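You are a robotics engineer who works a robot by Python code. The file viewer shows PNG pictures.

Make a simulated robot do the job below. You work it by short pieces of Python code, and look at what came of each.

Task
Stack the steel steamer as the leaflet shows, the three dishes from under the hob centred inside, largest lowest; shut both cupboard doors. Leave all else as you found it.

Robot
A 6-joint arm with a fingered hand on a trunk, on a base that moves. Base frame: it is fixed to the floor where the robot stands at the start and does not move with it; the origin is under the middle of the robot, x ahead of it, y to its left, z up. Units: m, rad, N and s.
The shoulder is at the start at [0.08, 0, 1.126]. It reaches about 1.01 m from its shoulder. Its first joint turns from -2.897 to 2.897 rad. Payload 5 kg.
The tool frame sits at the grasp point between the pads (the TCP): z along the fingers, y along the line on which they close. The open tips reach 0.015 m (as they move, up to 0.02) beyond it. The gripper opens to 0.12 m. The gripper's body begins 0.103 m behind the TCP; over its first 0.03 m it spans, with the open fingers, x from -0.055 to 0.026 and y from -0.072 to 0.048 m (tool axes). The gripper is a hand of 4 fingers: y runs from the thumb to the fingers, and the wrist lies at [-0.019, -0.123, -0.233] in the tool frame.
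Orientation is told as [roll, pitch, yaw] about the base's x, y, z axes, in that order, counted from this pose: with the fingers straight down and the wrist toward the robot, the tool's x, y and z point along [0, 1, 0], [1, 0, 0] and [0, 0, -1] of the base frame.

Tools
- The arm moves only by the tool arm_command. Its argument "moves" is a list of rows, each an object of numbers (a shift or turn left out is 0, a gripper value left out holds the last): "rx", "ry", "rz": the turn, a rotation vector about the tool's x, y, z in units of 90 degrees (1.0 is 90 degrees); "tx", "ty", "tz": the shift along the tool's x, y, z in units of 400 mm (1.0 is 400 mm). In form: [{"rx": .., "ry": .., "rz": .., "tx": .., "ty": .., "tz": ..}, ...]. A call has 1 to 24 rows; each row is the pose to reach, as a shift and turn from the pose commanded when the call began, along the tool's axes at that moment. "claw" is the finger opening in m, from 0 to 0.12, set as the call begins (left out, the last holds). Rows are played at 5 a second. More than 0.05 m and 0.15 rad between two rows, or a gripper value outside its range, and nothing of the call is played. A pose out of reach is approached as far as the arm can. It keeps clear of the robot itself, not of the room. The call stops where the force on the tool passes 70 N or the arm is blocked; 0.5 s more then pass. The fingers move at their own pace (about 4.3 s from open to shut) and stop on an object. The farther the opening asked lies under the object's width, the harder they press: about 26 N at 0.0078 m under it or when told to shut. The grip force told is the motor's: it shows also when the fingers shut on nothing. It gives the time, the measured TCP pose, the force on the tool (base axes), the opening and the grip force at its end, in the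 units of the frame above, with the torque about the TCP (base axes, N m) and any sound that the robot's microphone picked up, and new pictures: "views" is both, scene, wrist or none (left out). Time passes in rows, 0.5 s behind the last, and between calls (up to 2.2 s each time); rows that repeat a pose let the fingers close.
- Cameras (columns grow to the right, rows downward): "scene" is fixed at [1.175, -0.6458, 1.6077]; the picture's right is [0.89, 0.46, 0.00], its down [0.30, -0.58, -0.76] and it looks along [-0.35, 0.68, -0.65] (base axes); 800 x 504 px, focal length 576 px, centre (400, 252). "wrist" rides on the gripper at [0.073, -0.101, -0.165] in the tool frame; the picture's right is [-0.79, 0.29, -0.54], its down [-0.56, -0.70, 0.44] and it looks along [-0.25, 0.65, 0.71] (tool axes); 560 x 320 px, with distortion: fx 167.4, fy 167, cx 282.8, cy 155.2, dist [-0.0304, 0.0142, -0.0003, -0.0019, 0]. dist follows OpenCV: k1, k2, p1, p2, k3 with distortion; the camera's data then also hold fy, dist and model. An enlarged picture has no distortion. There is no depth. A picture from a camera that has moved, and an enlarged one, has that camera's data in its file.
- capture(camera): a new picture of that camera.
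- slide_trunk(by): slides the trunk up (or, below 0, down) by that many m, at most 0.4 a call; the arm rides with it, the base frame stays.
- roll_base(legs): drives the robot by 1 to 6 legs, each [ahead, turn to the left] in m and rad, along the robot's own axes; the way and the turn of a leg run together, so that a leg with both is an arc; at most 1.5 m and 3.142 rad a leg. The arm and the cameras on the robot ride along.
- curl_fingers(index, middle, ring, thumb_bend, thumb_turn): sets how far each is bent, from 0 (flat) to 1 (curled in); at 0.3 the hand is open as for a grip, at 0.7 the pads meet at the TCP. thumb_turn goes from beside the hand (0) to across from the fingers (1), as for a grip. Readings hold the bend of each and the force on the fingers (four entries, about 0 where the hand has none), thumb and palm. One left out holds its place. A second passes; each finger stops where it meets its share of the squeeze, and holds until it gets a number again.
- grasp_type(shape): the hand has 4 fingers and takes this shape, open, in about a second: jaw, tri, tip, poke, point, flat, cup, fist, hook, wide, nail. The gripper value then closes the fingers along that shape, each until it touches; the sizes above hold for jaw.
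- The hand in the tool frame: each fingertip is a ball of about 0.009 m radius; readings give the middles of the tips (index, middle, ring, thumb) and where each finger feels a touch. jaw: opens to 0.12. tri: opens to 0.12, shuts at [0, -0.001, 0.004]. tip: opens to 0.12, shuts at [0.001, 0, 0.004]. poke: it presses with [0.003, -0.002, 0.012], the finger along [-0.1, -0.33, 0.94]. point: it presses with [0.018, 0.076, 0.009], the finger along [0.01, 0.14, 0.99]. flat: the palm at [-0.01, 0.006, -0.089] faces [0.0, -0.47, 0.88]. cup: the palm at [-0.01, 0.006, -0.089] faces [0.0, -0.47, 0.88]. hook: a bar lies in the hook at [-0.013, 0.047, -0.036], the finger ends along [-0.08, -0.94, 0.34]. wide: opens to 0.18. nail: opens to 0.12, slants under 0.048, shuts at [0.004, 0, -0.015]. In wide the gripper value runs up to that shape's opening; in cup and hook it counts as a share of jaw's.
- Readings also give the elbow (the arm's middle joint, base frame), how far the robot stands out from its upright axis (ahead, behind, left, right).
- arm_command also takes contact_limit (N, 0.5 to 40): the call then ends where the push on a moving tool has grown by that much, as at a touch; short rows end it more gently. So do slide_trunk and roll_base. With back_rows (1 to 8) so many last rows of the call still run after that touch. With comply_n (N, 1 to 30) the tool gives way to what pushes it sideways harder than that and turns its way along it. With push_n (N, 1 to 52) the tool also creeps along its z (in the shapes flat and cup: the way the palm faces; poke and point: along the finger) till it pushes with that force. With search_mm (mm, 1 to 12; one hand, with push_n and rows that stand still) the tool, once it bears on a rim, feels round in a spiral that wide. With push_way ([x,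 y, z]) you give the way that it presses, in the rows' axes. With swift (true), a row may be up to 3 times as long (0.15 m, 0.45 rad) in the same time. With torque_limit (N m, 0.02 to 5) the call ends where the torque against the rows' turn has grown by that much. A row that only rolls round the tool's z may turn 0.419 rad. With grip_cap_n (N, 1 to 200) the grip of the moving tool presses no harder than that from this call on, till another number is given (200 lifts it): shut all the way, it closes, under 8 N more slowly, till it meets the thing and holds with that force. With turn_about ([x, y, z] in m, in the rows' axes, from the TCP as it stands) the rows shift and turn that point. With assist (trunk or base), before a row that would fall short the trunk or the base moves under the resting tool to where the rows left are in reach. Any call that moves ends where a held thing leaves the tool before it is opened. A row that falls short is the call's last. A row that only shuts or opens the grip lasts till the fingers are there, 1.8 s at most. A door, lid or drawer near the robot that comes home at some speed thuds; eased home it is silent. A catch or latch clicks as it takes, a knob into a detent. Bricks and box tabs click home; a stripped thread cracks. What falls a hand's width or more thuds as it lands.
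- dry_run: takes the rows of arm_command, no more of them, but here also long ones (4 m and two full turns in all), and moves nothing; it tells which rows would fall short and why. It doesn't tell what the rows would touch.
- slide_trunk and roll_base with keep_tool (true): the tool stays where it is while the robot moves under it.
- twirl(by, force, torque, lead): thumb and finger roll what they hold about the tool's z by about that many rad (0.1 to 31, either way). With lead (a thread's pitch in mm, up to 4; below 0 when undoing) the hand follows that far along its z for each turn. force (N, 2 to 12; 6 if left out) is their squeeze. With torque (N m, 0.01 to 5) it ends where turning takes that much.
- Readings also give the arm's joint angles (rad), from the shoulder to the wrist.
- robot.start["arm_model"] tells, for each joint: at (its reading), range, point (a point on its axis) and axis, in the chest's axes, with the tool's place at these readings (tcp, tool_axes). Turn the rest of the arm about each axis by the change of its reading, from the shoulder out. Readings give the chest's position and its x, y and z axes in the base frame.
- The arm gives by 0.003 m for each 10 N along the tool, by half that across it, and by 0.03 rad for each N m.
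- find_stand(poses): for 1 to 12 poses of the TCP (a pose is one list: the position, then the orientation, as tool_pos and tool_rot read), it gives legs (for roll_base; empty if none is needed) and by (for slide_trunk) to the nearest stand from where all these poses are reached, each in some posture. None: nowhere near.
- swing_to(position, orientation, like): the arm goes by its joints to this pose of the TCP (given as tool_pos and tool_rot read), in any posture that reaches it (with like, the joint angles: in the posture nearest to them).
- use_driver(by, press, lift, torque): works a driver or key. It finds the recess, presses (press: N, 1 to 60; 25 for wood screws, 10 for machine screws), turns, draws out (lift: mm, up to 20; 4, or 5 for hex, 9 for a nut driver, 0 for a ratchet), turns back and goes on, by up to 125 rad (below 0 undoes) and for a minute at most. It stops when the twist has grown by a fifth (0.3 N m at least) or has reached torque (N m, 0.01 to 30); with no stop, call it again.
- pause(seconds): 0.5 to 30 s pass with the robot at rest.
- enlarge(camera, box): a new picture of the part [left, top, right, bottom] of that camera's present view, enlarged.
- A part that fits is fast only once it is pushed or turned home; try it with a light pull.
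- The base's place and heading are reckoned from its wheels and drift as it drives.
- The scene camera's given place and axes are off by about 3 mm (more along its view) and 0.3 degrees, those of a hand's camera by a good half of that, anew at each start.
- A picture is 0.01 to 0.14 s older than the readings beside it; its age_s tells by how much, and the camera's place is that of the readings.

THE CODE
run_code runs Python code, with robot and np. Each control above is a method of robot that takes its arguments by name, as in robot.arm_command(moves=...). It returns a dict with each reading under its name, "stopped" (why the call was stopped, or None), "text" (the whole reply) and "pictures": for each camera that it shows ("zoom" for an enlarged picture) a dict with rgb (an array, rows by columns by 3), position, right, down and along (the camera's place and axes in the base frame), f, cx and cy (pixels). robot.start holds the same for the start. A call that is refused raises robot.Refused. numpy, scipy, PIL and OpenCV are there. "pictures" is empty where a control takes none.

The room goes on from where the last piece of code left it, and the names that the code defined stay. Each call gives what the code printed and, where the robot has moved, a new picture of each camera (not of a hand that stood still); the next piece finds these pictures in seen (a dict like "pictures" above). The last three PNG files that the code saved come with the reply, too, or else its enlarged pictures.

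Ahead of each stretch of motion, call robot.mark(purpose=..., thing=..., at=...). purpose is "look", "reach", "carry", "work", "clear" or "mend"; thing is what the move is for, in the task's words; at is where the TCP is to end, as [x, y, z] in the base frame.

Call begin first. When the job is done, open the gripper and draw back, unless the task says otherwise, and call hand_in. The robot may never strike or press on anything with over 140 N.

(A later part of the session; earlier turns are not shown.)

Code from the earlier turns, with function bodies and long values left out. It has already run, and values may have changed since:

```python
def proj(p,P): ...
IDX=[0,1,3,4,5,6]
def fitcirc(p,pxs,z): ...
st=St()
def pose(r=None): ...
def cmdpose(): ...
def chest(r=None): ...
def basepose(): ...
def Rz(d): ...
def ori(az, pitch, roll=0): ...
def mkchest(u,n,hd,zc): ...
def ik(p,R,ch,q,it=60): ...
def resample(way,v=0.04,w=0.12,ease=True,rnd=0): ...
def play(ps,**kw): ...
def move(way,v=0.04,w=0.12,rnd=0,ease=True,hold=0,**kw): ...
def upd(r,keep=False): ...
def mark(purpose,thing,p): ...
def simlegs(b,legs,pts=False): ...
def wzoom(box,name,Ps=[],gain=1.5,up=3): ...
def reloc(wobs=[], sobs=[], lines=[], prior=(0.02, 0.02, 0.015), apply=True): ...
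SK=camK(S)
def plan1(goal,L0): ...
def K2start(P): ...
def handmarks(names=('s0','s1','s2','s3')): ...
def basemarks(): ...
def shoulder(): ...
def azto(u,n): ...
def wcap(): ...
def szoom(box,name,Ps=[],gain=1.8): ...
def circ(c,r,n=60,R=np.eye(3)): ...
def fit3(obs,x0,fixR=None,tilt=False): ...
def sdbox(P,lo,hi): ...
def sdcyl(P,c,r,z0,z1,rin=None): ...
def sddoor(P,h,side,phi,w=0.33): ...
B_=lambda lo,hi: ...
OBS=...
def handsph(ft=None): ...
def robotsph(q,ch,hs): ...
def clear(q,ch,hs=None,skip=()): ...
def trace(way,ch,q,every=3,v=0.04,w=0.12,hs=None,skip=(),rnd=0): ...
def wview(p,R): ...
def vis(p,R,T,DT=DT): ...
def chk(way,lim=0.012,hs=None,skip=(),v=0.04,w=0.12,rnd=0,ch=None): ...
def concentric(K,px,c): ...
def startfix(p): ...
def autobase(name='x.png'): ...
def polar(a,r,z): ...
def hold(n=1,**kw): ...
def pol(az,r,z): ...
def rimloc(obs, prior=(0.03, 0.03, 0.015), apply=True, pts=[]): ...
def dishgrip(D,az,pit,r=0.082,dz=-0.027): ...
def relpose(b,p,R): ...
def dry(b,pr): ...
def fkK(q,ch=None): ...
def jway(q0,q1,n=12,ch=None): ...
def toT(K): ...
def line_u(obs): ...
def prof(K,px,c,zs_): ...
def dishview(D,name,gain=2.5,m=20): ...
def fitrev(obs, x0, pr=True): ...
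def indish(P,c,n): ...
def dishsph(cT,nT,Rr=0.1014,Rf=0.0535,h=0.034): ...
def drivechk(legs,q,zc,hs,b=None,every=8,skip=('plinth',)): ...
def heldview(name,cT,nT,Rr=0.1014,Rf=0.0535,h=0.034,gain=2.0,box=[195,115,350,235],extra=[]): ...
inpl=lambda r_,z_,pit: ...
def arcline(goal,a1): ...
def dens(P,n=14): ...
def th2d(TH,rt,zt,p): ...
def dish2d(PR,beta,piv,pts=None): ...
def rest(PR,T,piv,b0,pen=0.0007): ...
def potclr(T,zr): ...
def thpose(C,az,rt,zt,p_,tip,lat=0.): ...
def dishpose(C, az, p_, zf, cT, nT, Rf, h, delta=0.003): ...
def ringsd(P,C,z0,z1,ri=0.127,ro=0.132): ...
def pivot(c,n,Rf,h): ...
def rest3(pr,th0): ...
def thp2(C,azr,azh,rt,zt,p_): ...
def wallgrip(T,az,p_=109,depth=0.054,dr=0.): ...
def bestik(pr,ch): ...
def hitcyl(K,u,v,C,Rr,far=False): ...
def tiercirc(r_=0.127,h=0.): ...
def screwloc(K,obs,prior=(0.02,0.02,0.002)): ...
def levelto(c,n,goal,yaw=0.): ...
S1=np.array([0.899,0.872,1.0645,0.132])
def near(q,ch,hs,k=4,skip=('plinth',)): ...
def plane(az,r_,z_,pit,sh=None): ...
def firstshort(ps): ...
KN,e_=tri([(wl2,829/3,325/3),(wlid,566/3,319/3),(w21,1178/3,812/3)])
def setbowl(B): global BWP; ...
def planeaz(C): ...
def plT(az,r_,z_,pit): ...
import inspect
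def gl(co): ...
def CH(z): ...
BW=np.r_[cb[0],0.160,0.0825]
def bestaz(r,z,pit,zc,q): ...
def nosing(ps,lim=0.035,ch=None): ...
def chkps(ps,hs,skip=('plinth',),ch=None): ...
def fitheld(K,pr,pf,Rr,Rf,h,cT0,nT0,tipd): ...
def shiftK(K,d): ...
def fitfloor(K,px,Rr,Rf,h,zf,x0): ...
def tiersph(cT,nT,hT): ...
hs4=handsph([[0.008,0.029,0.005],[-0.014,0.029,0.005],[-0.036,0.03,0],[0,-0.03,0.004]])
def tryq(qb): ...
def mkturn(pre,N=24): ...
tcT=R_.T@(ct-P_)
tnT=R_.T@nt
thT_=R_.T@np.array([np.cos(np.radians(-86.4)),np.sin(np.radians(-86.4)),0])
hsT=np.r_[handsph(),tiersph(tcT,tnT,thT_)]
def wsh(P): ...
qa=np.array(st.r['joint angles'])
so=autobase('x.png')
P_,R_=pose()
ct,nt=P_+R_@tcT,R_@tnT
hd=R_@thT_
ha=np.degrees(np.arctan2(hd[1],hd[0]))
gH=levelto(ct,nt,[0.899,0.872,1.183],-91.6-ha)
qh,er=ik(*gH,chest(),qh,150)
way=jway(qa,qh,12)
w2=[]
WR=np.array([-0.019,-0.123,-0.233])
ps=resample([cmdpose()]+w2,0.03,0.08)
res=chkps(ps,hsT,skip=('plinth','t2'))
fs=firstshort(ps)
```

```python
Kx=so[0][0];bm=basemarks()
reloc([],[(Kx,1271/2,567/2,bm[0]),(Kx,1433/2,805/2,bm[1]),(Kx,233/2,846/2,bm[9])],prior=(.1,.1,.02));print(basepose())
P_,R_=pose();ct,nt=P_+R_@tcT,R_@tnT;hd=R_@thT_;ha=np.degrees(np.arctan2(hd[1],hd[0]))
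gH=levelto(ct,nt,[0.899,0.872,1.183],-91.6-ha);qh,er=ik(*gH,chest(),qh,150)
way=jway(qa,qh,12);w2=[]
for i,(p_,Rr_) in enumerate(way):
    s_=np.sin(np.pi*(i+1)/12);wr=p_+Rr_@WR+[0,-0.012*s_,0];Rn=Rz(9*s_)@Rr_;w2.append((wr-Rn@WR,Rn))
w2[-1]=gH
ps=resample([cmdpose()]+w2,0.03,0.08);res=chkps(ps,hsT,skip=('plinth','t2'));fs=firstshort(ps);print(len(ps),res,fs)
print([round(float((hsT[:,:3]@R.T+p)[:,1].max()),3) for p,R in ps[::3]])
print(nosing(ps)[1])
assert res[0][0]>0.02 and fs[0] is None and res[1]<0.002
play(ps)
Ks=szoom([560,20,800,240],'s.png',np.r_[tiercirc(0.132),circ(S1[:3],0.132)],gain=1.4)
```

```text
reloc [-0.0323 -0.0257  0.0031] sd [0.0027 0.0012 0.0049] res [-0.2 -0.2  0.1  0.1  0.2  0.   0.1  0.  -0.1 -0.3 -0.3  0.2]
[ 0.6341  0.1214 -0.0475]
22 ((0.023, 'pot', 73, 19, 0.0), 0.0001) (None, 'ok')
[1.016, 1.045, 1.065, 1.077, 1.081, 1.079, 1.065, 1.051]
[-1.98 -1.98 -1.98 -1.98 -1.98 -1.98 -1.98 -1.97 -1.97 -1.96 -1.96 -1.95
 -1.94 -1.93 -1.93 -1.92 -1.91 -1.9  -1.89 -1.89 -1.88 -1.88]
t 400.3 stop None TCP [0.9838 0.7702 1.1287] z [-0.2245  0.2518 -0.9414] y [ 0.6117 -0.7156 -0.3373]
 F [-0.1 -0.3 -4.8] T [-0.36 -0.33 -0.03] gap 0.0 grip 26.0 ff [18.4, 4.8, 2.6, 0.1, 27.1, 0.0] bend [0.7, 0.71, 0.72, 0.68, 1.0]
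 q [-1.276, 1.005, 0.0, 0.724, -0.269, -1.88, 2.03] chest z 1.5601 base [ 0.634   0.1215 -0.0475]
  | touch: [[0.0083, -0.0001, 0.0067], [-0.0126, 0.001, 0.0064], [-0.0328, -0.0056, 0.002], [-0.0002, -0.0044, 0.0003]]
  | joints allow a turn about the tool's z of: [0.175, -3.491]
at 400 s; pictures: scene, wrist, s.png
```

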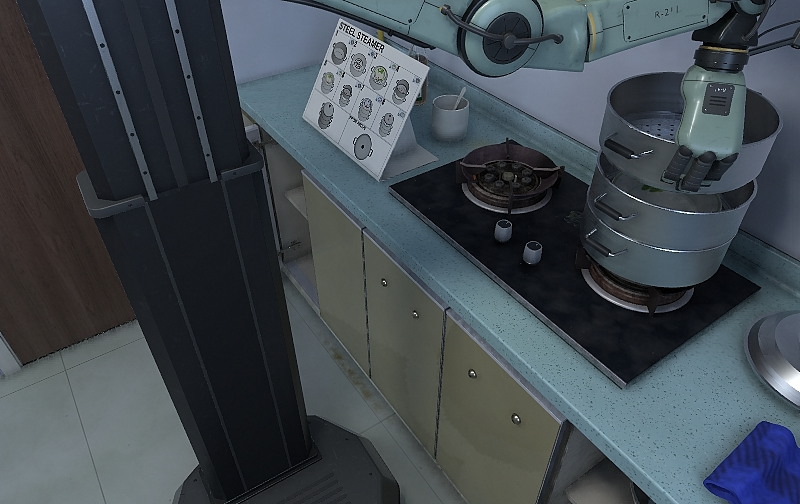

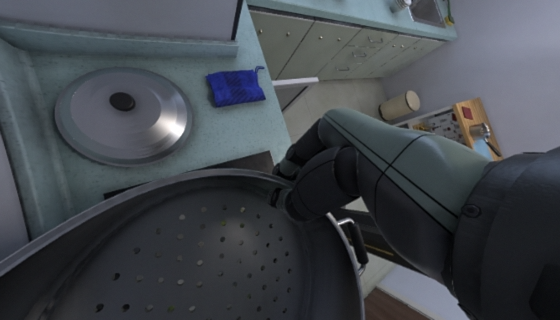

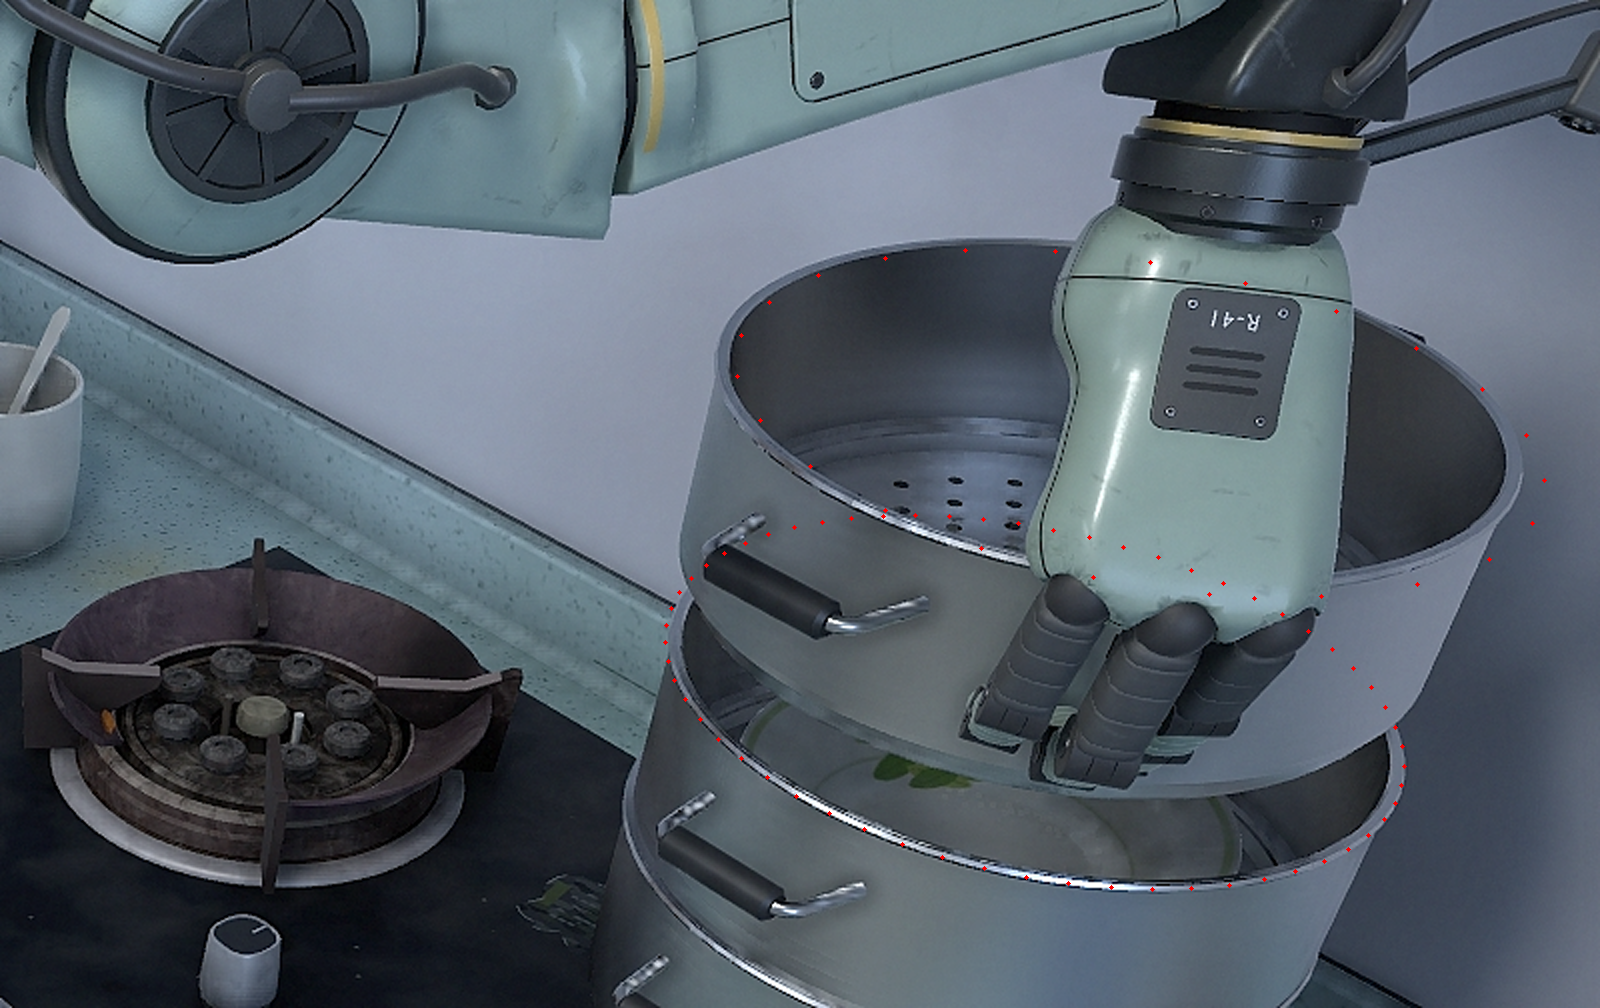

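```python
Kl=wzoom([45,55,205,170],'l.png',[KN],gain=1.6)
Kt=wzoom([30,120,400,320],'w.png',tiercirc(0.132),gain=2.0)
p2=np.array([(980,238),(880,248),(800,272),(740,310),(716,360),(735,420),(790,475),(880,523),(1020,572),(1345,584),(1430,560),(1495,520),(1524,468),(1505,410),(1460,366),(1400,328),(1070,241)])/2
p1_=np.array([(680,605),(668,650),(690,712),(750,772),(830,818),(940,862),(1070,888),(1190,893),(1300,874),(1375,830),(1406,770),(1400,730)])/2
for Rr in (0.131,0.132):
    c2,n2=fitrev([(Ks,p2,Rr,0)],[0.899,0.872,1.183,0,0]);c1,n1=fitrev([(Ks,p1_,Rr,0)],[0.899,0.872,1.0645,0,0])
print(fitcirc(Ks,p1_,1.0645));P_,R_=pose();print(P_+R_@tcT,R_@tnT)
for z in (1.178,1.181,1.184): print(z,fitcirc(Ks,p2,z))
```

```text
centre [0.8944 0.8661 1.1828] tilt 2.6 toward -99 rms mm 0.49 sd [0.0006 0.0013 0.0006 0.0016 0.0018]
centre [0.9016 0.8697 1.0649] tilt 0.9 toward -117 rms mm 0.33 sd [0.0007 0.0014 0.0009 0.0041 0.0044]
centre [0.8911 0.8728 1.1795] tilt 2.6 toward -99 rms mm 0.49 sd [0.0006 0.0013 0.0006 0.0016 0.0018]
centre [0.8983 0.8764 1.0607] tilt 0.9 toward -117 rms mm 0.34 sd [0.0007 0.0014 0.0009 0.0041 0.0044]
(array([0.9015, 0.8695]), 0.1316, 0.0009)
[0.9005 0.8707 1.1809] [ 0.0024 -0.0043  1.    ]
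1.178 (array([0.8899, 0.8764]), 0.1374, 0.0046)
1.181 (array([0.893 , 0.8701]), 0.1364, 0.0046)
1.184 (array([0.8961, 0.8639]), 0.1355, 0.0046)
at 400 s; pictures: l.png, w.png
```

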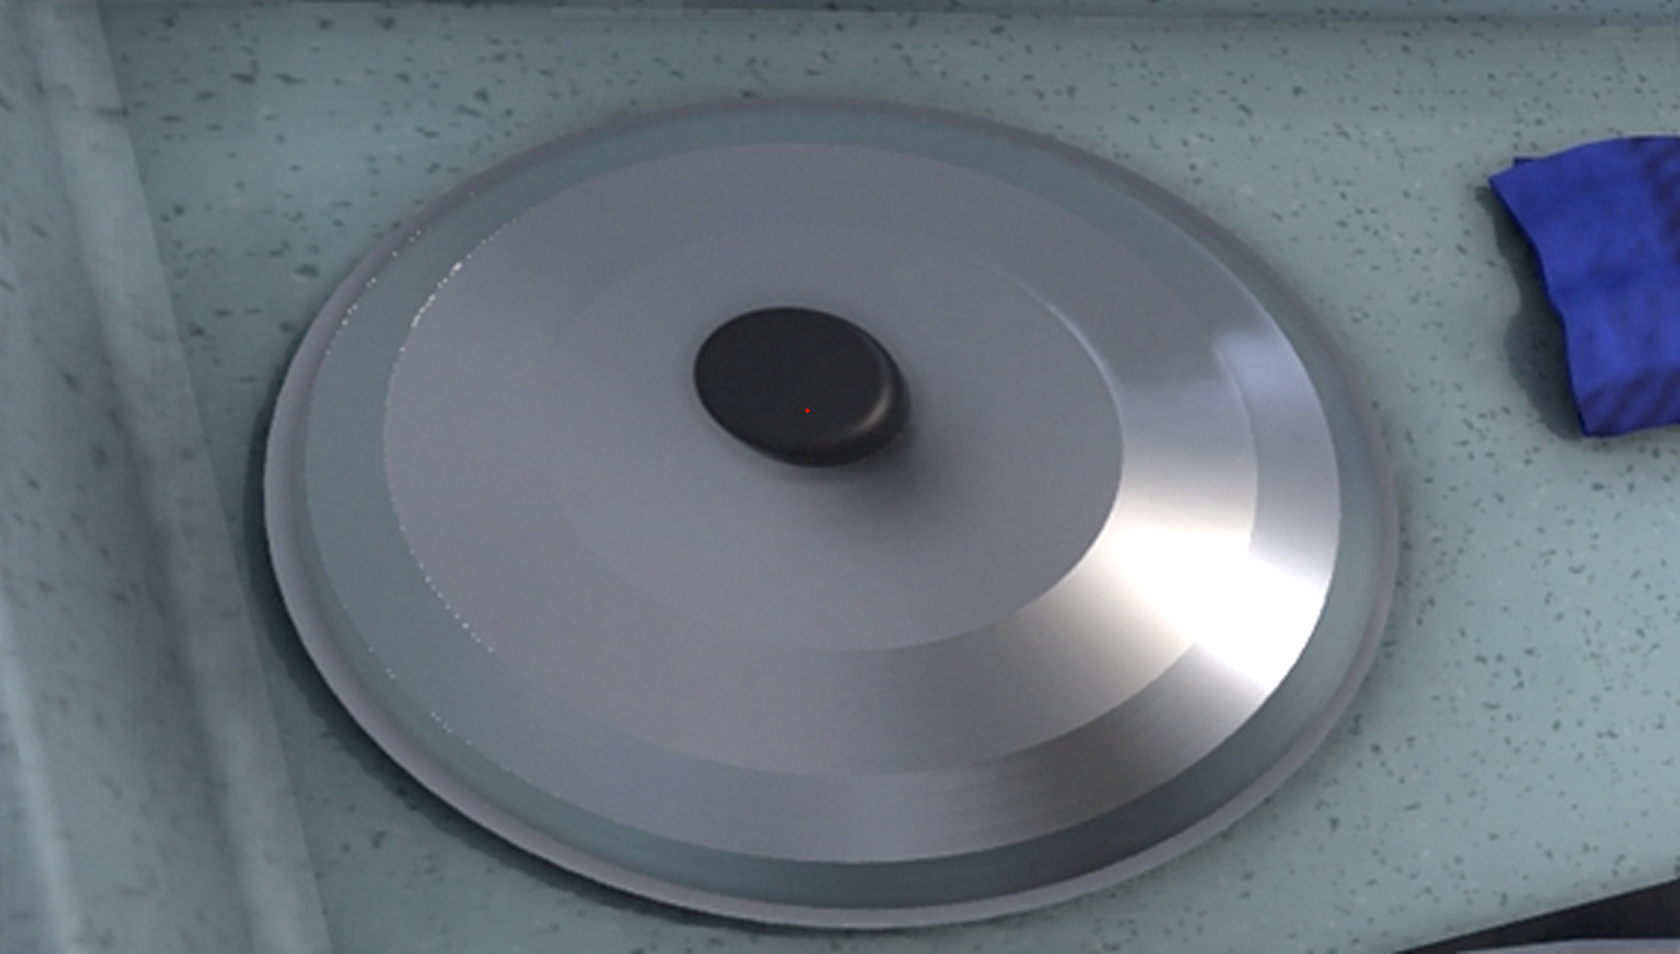

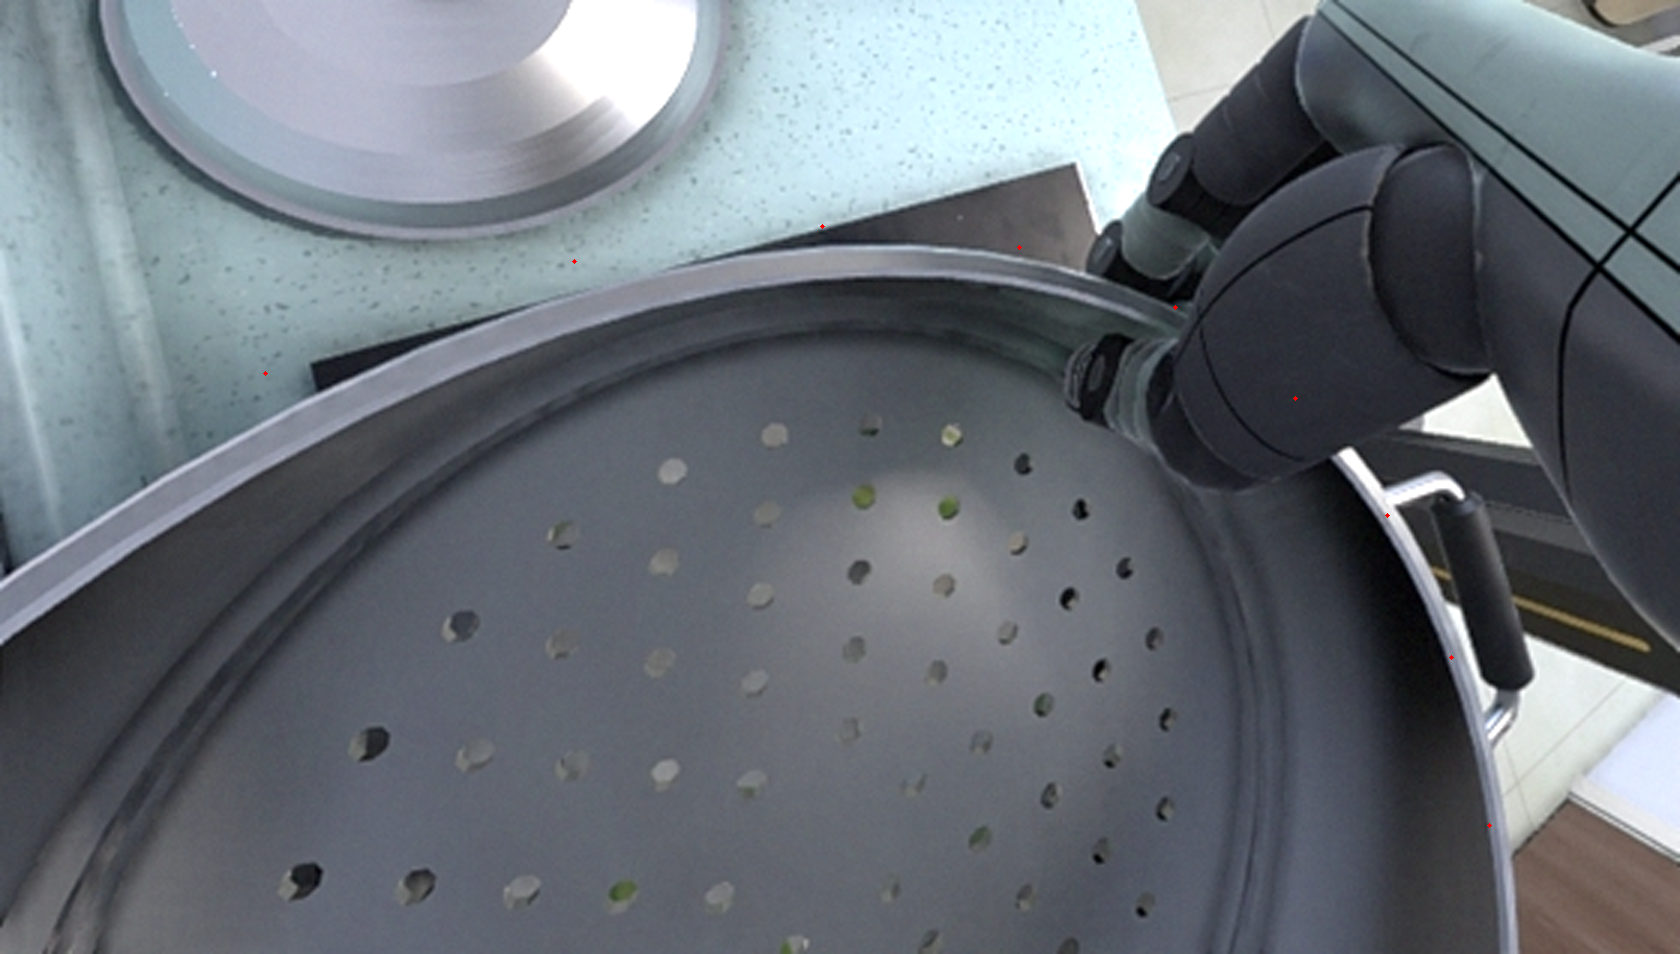

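```python
prim=np.array([(10,570),(200,458),(400,358),(560,297),(690,263),(830,244),(960,247),(1080,272),(1352,448),(1420,552),(1470,675),(1503,810),(1517,940)])/3
hol4=np.array([(301,881),(369,743),(461,626),(563,534),(672,470),(775,434),(870,425),(952,435),(1023,464),(1081,509),(1125,567),(1154,638),(1167,719),(1165,808),(1144,905)])/3
hol1=np.array([(720,896),(752,782),(848,729),(913,783),(890,888)])/3
ct,nt=fitrev([(Kt,prim,0.132,0),(Kt,hol4,0.0933,-0.0835),(Kt,hol1,0.0218,-0.0835)],[0.9,0.87,1.18,0,0])
c2,n2=fitrev([(Ks,p2,0.131,0)],[0.899,0.872,1.183,0,0]);c1,n1=fitrev([(Ks,p1_,0.131,0)],[0.899,0.872,1.0645,0,0])
print('T2',hitcyl(Ks,760/2,520/2,c2,0.129),hitcyl(Ks,926/2,603/2,c2,0.129))
print('T1',hitcyl(Ks,711/2,797/2,c1,0.129),hitcyl(Ks,861/2,888/2,c1,0.129))
U=proj(Ks,np.array(handmarks()))*2;print(U)
```

```text
centre [0.8955 0.8664 1.1829] tilt 1.6 toward -133 rms mm 0.36 sd [0.0002 0.0004 0.0003 0.0031 0.0044]
centre [0.8944 0.8661 1.1828] tilt 2.6 toward -99 rms mm 0.49 sd [0.0006 0.0013 0.0006 0.0016 0.0018]
centre [0.9016 0.8697 1.0649] tilt 0.9 toward -117 rms mm 0.33 sd [0.0007 0.0014 0.0009 0.0041 0.0044]
T2 (-108.8, 1.1536) (-76.9, 1.1556)
T1 (-108.1, 1.0399) (-76.6, 1.0411)
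[[1290.3559  314.514 ]
 [1266.9562  423.299 ]
 [1177.3484  413.9884]
 [1199.5036  306.9389]]
at 400 s; pictures: none, as the robot has not moved
```

```python
nav=np.array([-0.009,-0.026,1.]);nav/=np.linalg.norm(nav)
g=levelto(c2,nav,[c1[0],c1[1],1.166],0.5);print(g[0]-cmdpose()[0])
move([g],v=0.006,w=0.02)
Ks=szoom([570,50,790,260],'s.png',np.r_[circ([c1[0],c1[1],1.166],0.131),circ(c1,0.131)],gain=1.4)
```

```text
[ 0.0076  0.0031 -0.0151]
t 402.3 stop None TCP [0.9918 0.7746 1.115 ] z [-0.2378  0.2228 -0.9454] y [ 0.6147 -0.7191 -0.324 ]
 F [ 0.1 -0.9 -3.7] T [-0.36 -0.34  0.07] gap 0.0 grip 25.9 ff [19.2, 5.0, 2.6, 0.0, 26.9, 0.1] bend [0.7, 0.71, 0.72, 0.68, 1.0]
 q [-1.265, 1.093, 0.0, 0.499, -0.265, -1.768, 2.04] chest z 1.5601 base [ 0.634   0.1215 -0.0475]
  | touch: [[0.0084, 0.0017, 0.0075], [-0.0117, 0.0002, 0.0072], [-0.0325, -0.005, 0.0024], [-0.0005, -0.0038, -0.0006]]
  | joints allow a turn about the tool's z of: [0.0, -3.316]
at 402 s; pictures: scene, wrist, s.png
```

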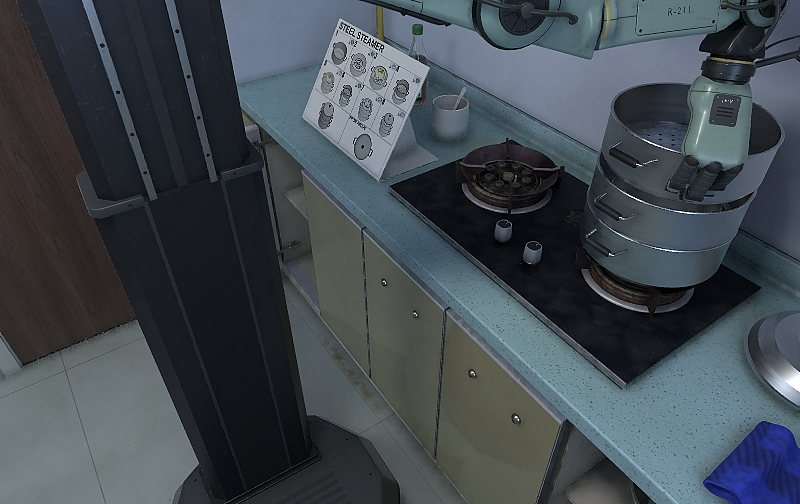

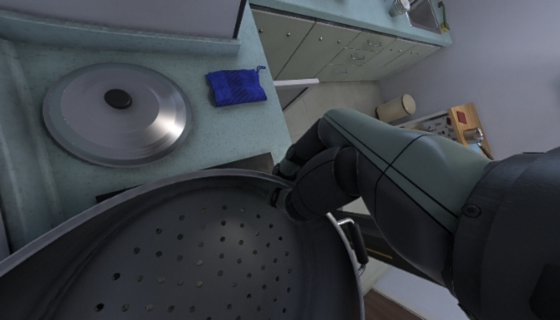

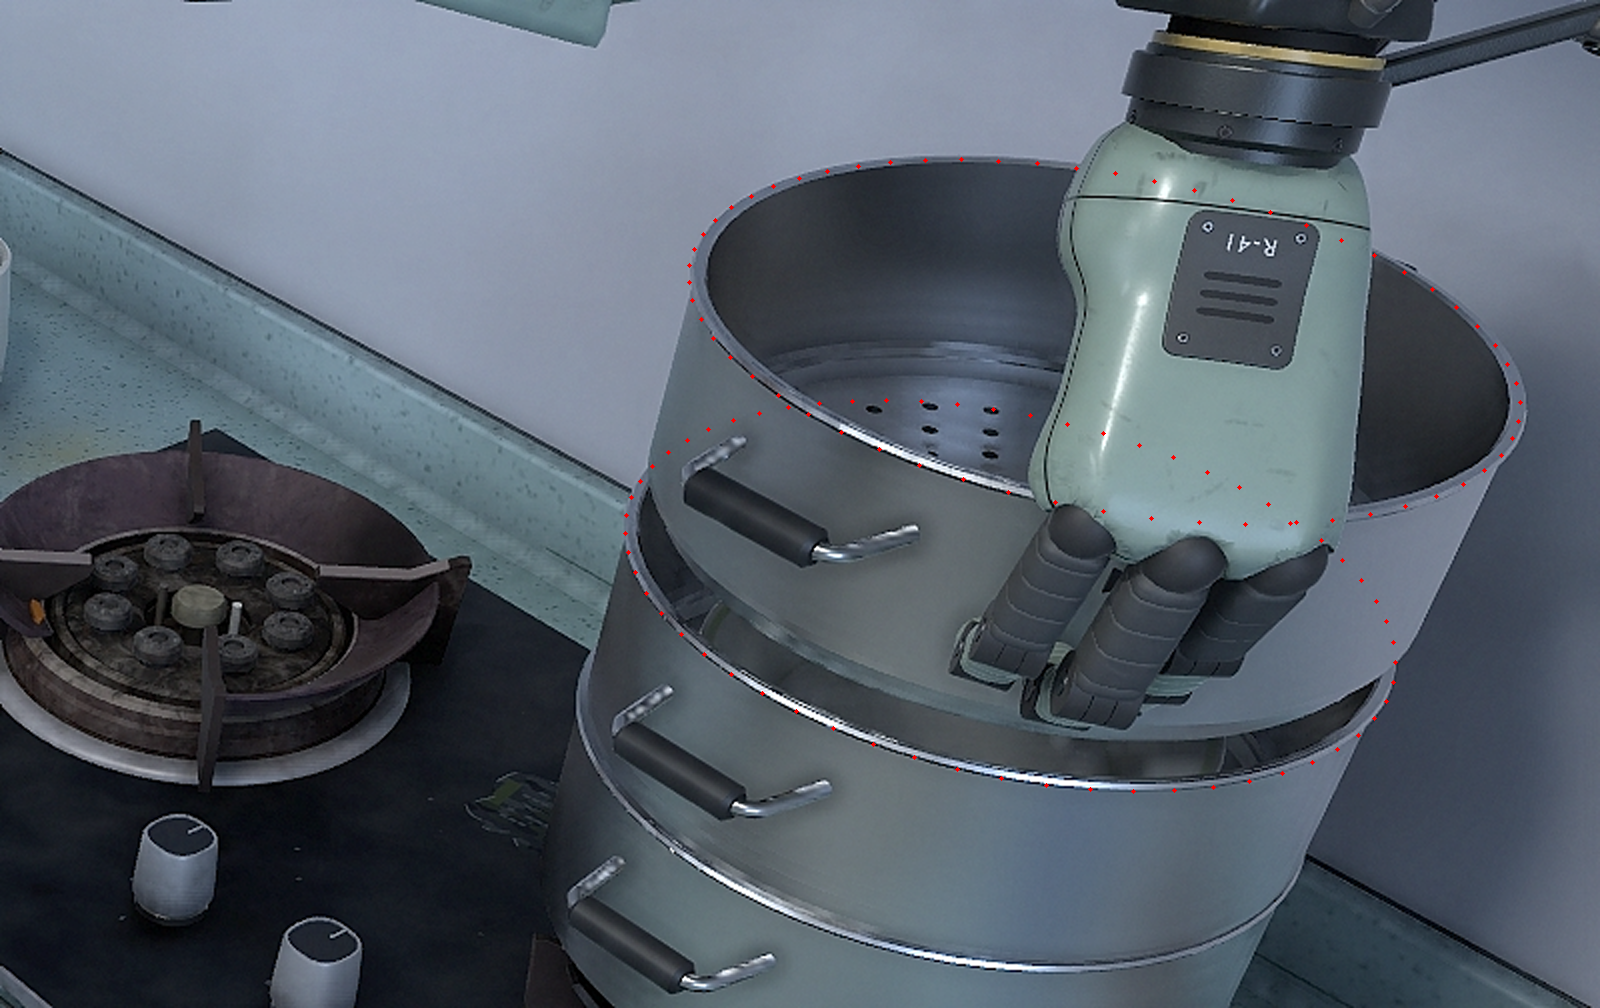

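```python
upd(robot.slide_trunk(by=-0.026,contact_limit=5))
Ks=szoom([570,50,790,260],'s.png',np.r_[circ([c1[0],c1[1],1.1455],0.131),circ(c1,0.131)],gain=1.4)
```

```text
t 404.9 stop None TCP [0.9934 0.7755 1.0893] z [-0.2361  0.2254 -0.9452] y [ 0.6167 -0.717  -0.325 ]
 F [-1.1  0.1 -2.5] T [-0.28 -0.4   0.09] gap 0.0004 grip 26.4 ff [19.4, 3.4, 3.8, 0.0, 26.7, 0.1] bend [0.7, 0.71, 0.72, 0.68, 1.0]
 q [-1.265, 1.093, 0.0, 0.489, -0.264, -1.754, 2.042] chest z 1.5383 base [ 0.634   0.1215 -0.0475]
  | touch: [[0.0053, 0.0003, 0.0082], [-0.013, -0.0014, 0.0055], [-0.0323, -0.0049, 0.0016], [-0.001, -0.0043, -0.0001]]
at 405 s; pictures: scene, wrist, s.png
```

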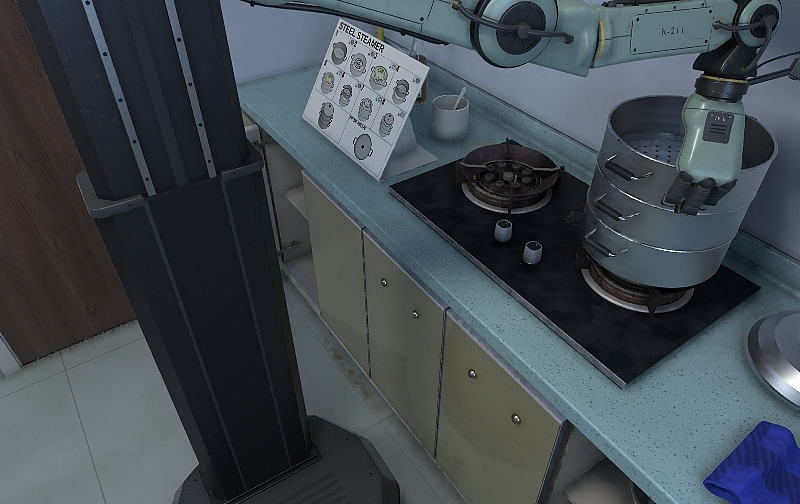

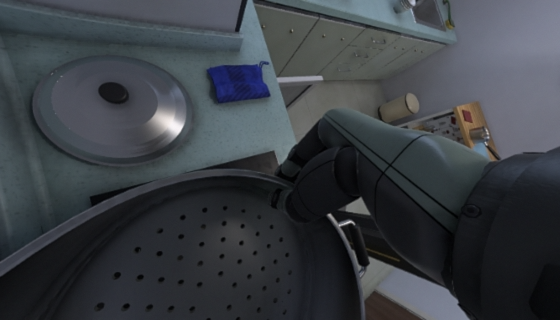

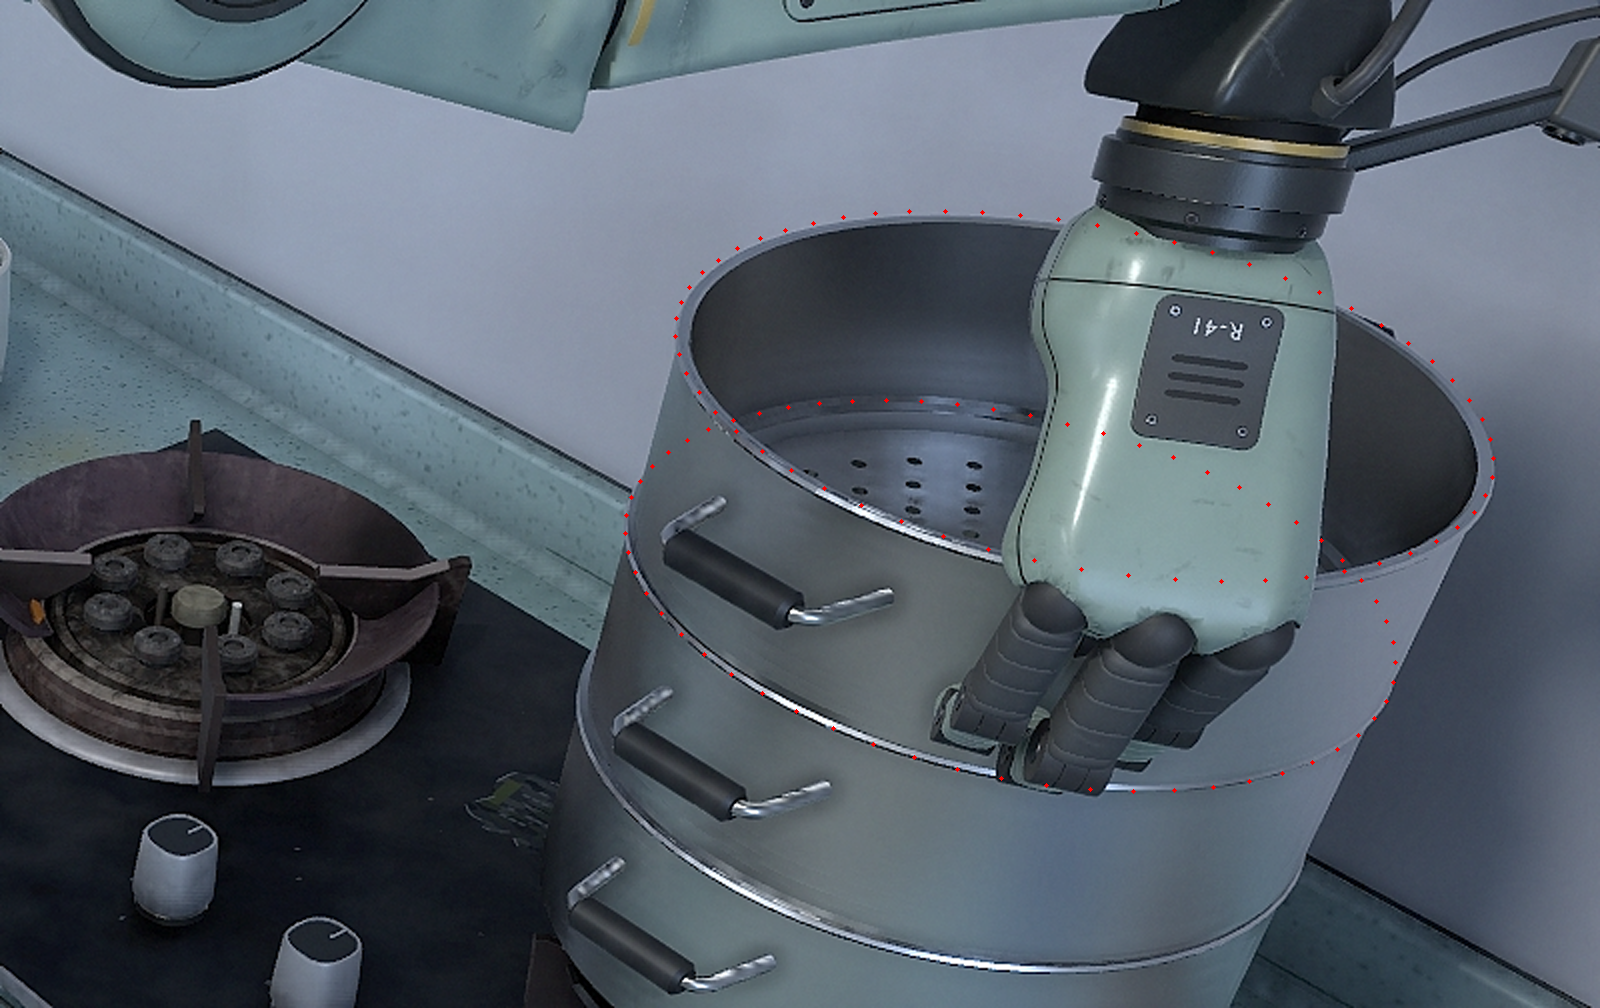

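```python
pc,Rc_=cmdpose()
ha_=np.degrees(np.arctan2(Rc_[1,1],Rc_[0,1]));gU=(pc+[0,0,0.09],ori(ha_,103))
ps=resample([cmdpose(),(pc+[0,0,0.04],Rc_),gU],0.022,0.08);print(nosing(ps)[1],firstshort(ps))
mark('clear','second tier',gU[0])
hold(1,claw=0.04)
play(ps)
Ks=szoom([570,50,790,260],'s.png',np.r_[circ([c1[0],c1[1],1.1435],0.131),circ(c1,0.131)],gain=1.4)
```

```text
[-1.77 -1.83 -1.88 -1.92 -1.94 -1.95] (None, 'ok')
t 406.7 stop None TCP [0.9938 0.7734 1.0895] z [-0.242   0.2216 -0.9446] y [ 0.6143 -0.7186 -0.3259]
 F [ 0.1 -0.5 -0.3] T [-0.04  0.01 -0.01] gap 0.0382 grip 0.1 ff [0.1, 0.1, 0.1, 0.1, 0.0, 0.1] bend [0.57, 0.57, 0.57, 0.57, 1.0]
 q [-1.265, 1.114, 0.0, 0.443, -0.262, -1.738, 2.046] chest z 1.5374 base [ 0.634   0.1215 -0.0475]
  | mean force: [-0.03, 0.28, -0.3]
  | joints allow a turn about the tool's z of: [0.0, -3.316]
t 408.5 stop None TCP [0.993  0.7739 1.1804] z [-0.1507  0.1698 -0.9739] y [ 0.6336 -0.7396 -0.227 ]
 F [ 0.8  1.  -0.4] T [-0.04  0.02 -0.02] gap 0.0382 grip 0.1 ff [0.1, 0.1, 0.0, 0.0, 0.0, 0.0] bend [0.57, 0.57, 0.57, 0.57, 1.0]
 q [-1.302, 1.15, 0.0, 0.613, -0.38, -1.969, 2.007] chest z 1.5374 base [ 0.634   0.1215 -0.0475]
  | joints allow a turn about the tool's z of: [0.0, -3.665]
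at 408 s; pictures: scene, wrist, s.png
```

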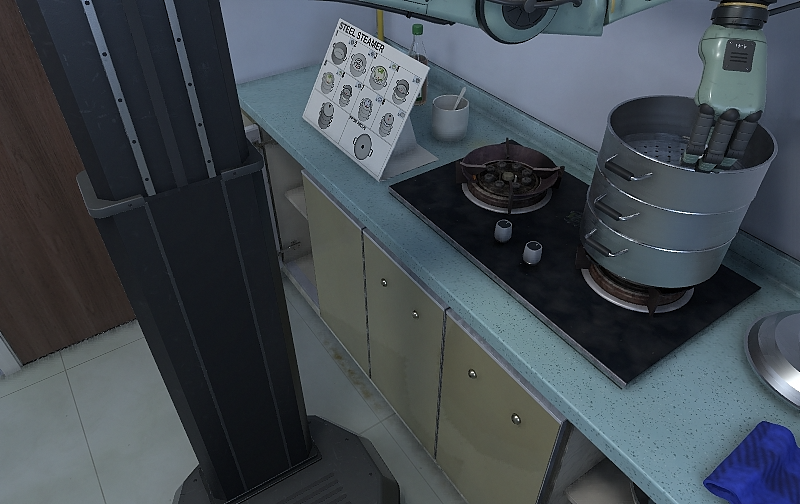

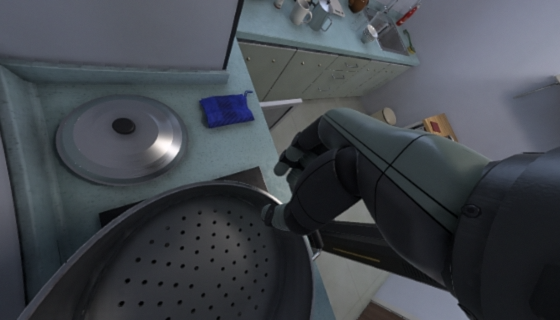

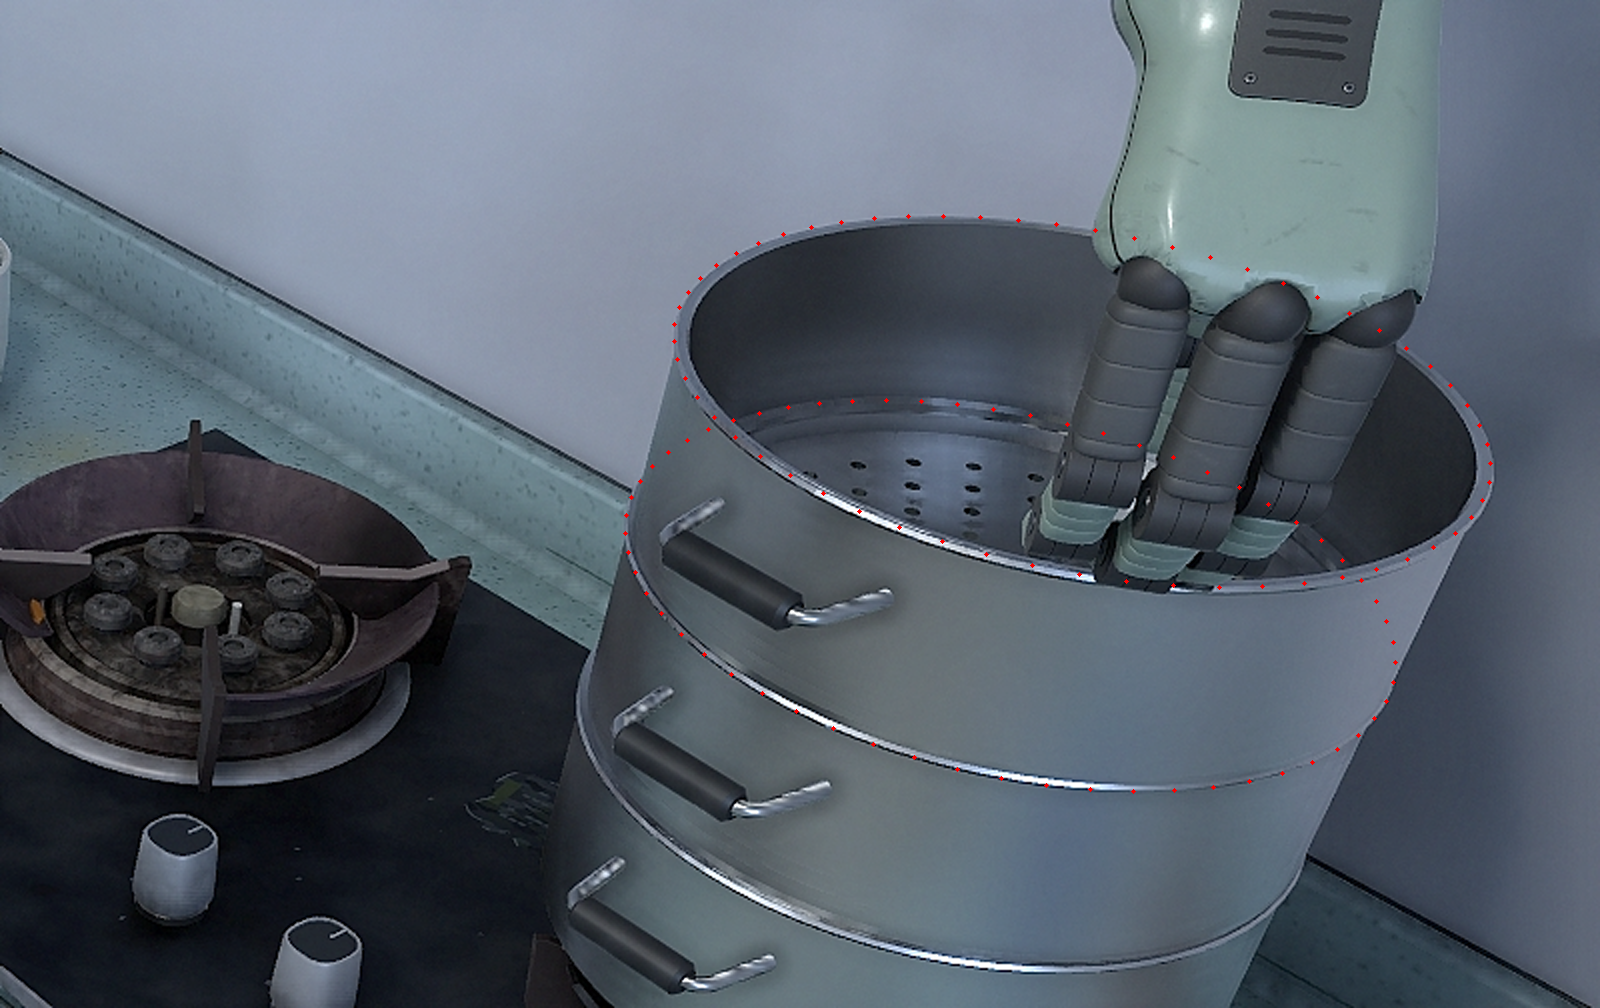

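```python
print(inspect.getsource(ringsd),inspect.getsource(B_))
S2=np.array([0.9005,0.8707,1.1435,0.132])
def potsd(P):
    r=np.linalg.norm(P[:,:2]-S2[:2],axis=1);wall=np.hypot(np.maximum(np.abs(r-0.1295)-0.0025,0),np.maximum(P[:,2]-S2[2],0))
    body=np.hypot(np.maximum(r-0.132,0),np.maximum(P[:,2]-(S2[2]-0.0835),0));return np.minimum(wall,body)
def poth(P):
    d=np.c_[np.abs(P[:,0]-S2[0])-0.045,np.abs(np.abs(P[:,1]-S2[1])-0.16)-0.03,P[:,2]-1.145];return np.linalg.norm(np.maximum(d,0),axis=1)
OBS['pot']=potsd;OBS['poth']=poth;OBS.pop('t2',None)
ftW=[[0.012,0.098,-0.016],[-0.014,0.103,-0.012],[-0.04,0.099,-0.02],[0,-0.099,-0.016]];hsW=handsph(ftW)
leg=[[0.36,0.19]];bn=simlegs(basepose(),leg);print(bn)
def planeB(b,az,r_,z_,pit): return plane(az,r_,z_,pit,sh=np.array([b[0]+0.08*np.cos(b[2]),b[1]+0.08*np.sin(b[2])]))
shb=np.array([bn[0]+0.08*np.cos(bn[2]),bn[1]+0.08*np.sin(bn[2])]);d=BW[:2]-shb;L=np.linalg.norm(d);azB=np.degrees(np.arctan2(d[1],d[0])-np.arcsin(0.0194/L));print(azB,L)
for zc in (0.90,0.95,0.99):
    q=np.array([-1.1,0,0,1.5,0,-0.8,0.]);ch=mkchest(bn[0],bn[1],np.degrees(bn[2]),zc)
    for a in ((azB,L,0.14,90),(azB,L,0.19,90),(azB,L-0.1,0.22,90),(azB,L-0.17,0.30,90),(azB,0.26,0.35,90),(azB,0.26,0.38,90)):
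        g=planeB(bn,*a);q,er=ik(*g,ch,q);print(zc,np.round(a,2),np.round(q[IDX][[0,1,2,4]],2),round(er,3),near(q,ch,hsW,3),round((hsW[:,:3]@g[1].T+g[0])[:,1].max()+0.01,3))
```

```text
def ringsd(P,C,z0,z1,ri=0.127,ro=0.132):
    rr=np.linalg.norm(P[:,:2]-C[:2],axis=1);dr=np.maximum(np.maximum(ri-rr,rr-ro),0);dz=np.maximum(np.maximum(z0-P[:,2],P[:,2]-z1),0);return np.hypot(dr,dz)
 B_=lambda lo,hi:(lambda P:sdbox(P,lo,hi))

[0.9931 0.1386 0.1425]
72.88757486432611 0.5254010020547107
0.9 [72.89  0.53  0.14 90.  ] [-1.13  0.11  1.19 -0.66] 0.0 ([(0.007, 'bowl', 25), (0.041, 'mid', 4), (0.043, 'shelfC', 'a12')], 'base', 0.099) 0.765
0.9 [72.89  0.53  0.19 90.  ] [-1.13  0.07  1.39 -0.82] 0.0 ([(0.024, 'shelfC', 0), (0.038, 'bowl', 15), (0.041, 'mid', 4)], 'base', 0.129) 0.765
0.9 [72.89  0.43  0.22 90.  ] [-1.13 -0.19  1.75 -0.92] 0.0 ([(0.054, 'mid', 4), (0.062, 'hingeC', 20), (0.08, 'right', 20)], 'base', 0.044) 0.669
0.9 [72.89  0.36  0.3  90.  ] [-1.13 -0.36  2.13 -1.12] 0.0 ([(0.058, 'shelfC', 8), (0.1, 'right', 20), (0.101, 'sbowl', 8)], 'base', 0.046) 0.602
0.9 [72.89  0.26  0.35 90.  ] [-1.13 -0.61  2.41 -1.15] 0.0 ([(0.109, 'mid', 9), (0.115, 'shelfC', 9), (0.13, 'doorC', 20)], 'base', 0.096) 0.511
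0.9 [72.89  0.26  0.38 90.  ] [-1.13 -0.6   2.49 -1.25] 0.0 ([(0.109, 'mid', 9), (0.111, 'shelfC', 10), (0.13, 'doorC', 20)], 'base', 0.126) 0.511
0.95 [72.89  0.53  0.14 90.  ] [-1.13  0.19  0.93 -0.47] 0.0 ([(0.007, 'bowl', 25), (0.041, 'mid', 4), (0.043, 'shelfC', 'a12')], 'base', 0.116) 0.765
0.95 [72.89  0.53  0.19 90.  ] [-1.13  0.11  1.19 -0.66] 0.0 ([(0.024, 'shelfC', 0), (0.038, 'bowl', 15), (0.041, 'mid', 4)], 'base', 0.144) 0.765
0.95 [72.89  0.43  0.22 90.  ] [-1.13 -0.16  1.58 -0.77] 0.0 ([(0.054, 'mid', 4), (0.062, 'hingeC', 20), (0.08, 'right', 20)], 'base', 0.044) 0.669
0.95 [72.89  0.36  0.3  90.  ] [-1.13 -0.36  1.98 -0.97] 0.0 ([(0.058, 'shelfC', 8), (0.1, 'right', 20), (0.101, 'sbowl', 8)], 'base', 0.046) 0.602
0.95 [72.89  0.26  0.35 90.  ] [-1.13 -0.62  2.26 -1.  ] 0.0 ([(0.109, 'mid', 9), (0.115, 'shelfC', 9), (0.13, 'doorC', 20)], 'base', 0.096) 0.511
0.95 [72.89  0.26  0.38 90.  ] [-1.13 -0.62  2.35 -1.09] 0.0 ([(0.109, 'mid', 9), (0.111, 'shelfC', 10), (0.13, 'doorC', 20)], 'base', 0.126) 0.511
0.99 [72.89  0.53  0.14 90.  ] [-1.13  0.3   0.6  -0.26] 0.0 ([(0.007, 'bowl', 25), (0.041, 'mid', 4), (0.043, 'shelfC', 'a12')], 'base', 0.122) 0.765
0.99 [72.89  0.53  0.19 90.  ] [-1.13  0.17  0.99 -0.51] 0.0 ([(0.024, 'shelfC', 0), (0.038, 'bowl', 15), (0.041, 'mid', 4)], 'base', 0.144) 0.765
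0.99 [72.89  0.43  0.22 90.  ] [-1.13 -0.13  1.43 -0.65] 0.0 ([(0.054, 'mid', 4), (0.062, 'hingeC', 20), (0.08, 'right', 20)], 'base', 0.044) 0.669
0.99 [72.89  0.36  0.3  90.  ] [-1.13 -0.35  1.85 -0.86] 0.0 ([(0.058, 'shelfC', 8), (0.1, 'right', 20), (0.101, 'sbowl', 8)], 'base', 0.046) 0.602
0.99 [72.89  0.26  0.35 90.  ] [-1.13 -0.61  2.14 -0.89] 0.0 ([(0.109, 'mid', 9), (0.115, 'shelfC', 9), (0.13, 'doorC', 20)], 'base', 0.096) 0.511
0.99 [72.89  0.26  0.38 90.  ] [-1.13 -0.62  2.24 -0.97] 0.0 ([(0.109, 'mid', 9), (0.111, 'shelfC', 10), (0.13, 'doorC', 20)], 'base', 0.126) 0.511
at 408 s; pictures: none, as the robot has not moved
```

```python
qa=np.array(st.r['joint angles']);hdg=np.degrees(np.arctan2(chest()[1][1,0],chest()[1][0,0]))
gF=plane(hdg+66,0.26,chest()[0][2]-0.60,90);qf,er=ik(*gF,chest(),[-1.15,-0.62,0,2.26,0,-1.0,0]);print(np.round(qf,2),er)
way=[]
for f in np.linspace(0,1,25)[1:]:
    qq=qa+(qf-qa)*f;g_=f**1.15;qq[1]=qa[1]+(qf[1]-qa[1])*g_;way.append(fkK(qq))
way[-1]=gF
ps=resample([cmdpose()]+way,0.042,0.13);print(len(ps),chkps(ps,hs4),chkps(ps[4:],hsW),firstshort(ps))
for p_,Rr_ in ps[::3]: print(np.round(p_,3),np.round(Rr_[:,2],2))
drivechk(leg,qf,1.537,hsW,every=0)
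```

```text
[-1.15 -0.62  0.    2.26  0.   -1.    0.  ] 1.0175922317655042e-05
18 ((-0.017, 'poth', 21, 7, 0.0), 0.0001) ((-0.02, 'poth', 21, 2, 0.0), 0.0) (None, 'ok')
[0.993 0.78  1.169] [-0.18  0.19 -0.97]
[0.984 0.772 1.087] [-0.29  0.19 -0.94]
[0.96  0.718 0.998] [-0.34  0.13 -0.93]
[0.922 0.625 0.929] [-0.31  0.05 -0.95]
[0.876 0.513 0.9  ] [-0.21  0.   -0.98]
[0.827 0.4   0.919] [-0.06 -0.01 -1.  ]
min (0.146, 'top')
at 408 s; pictures: scene, wrist
```

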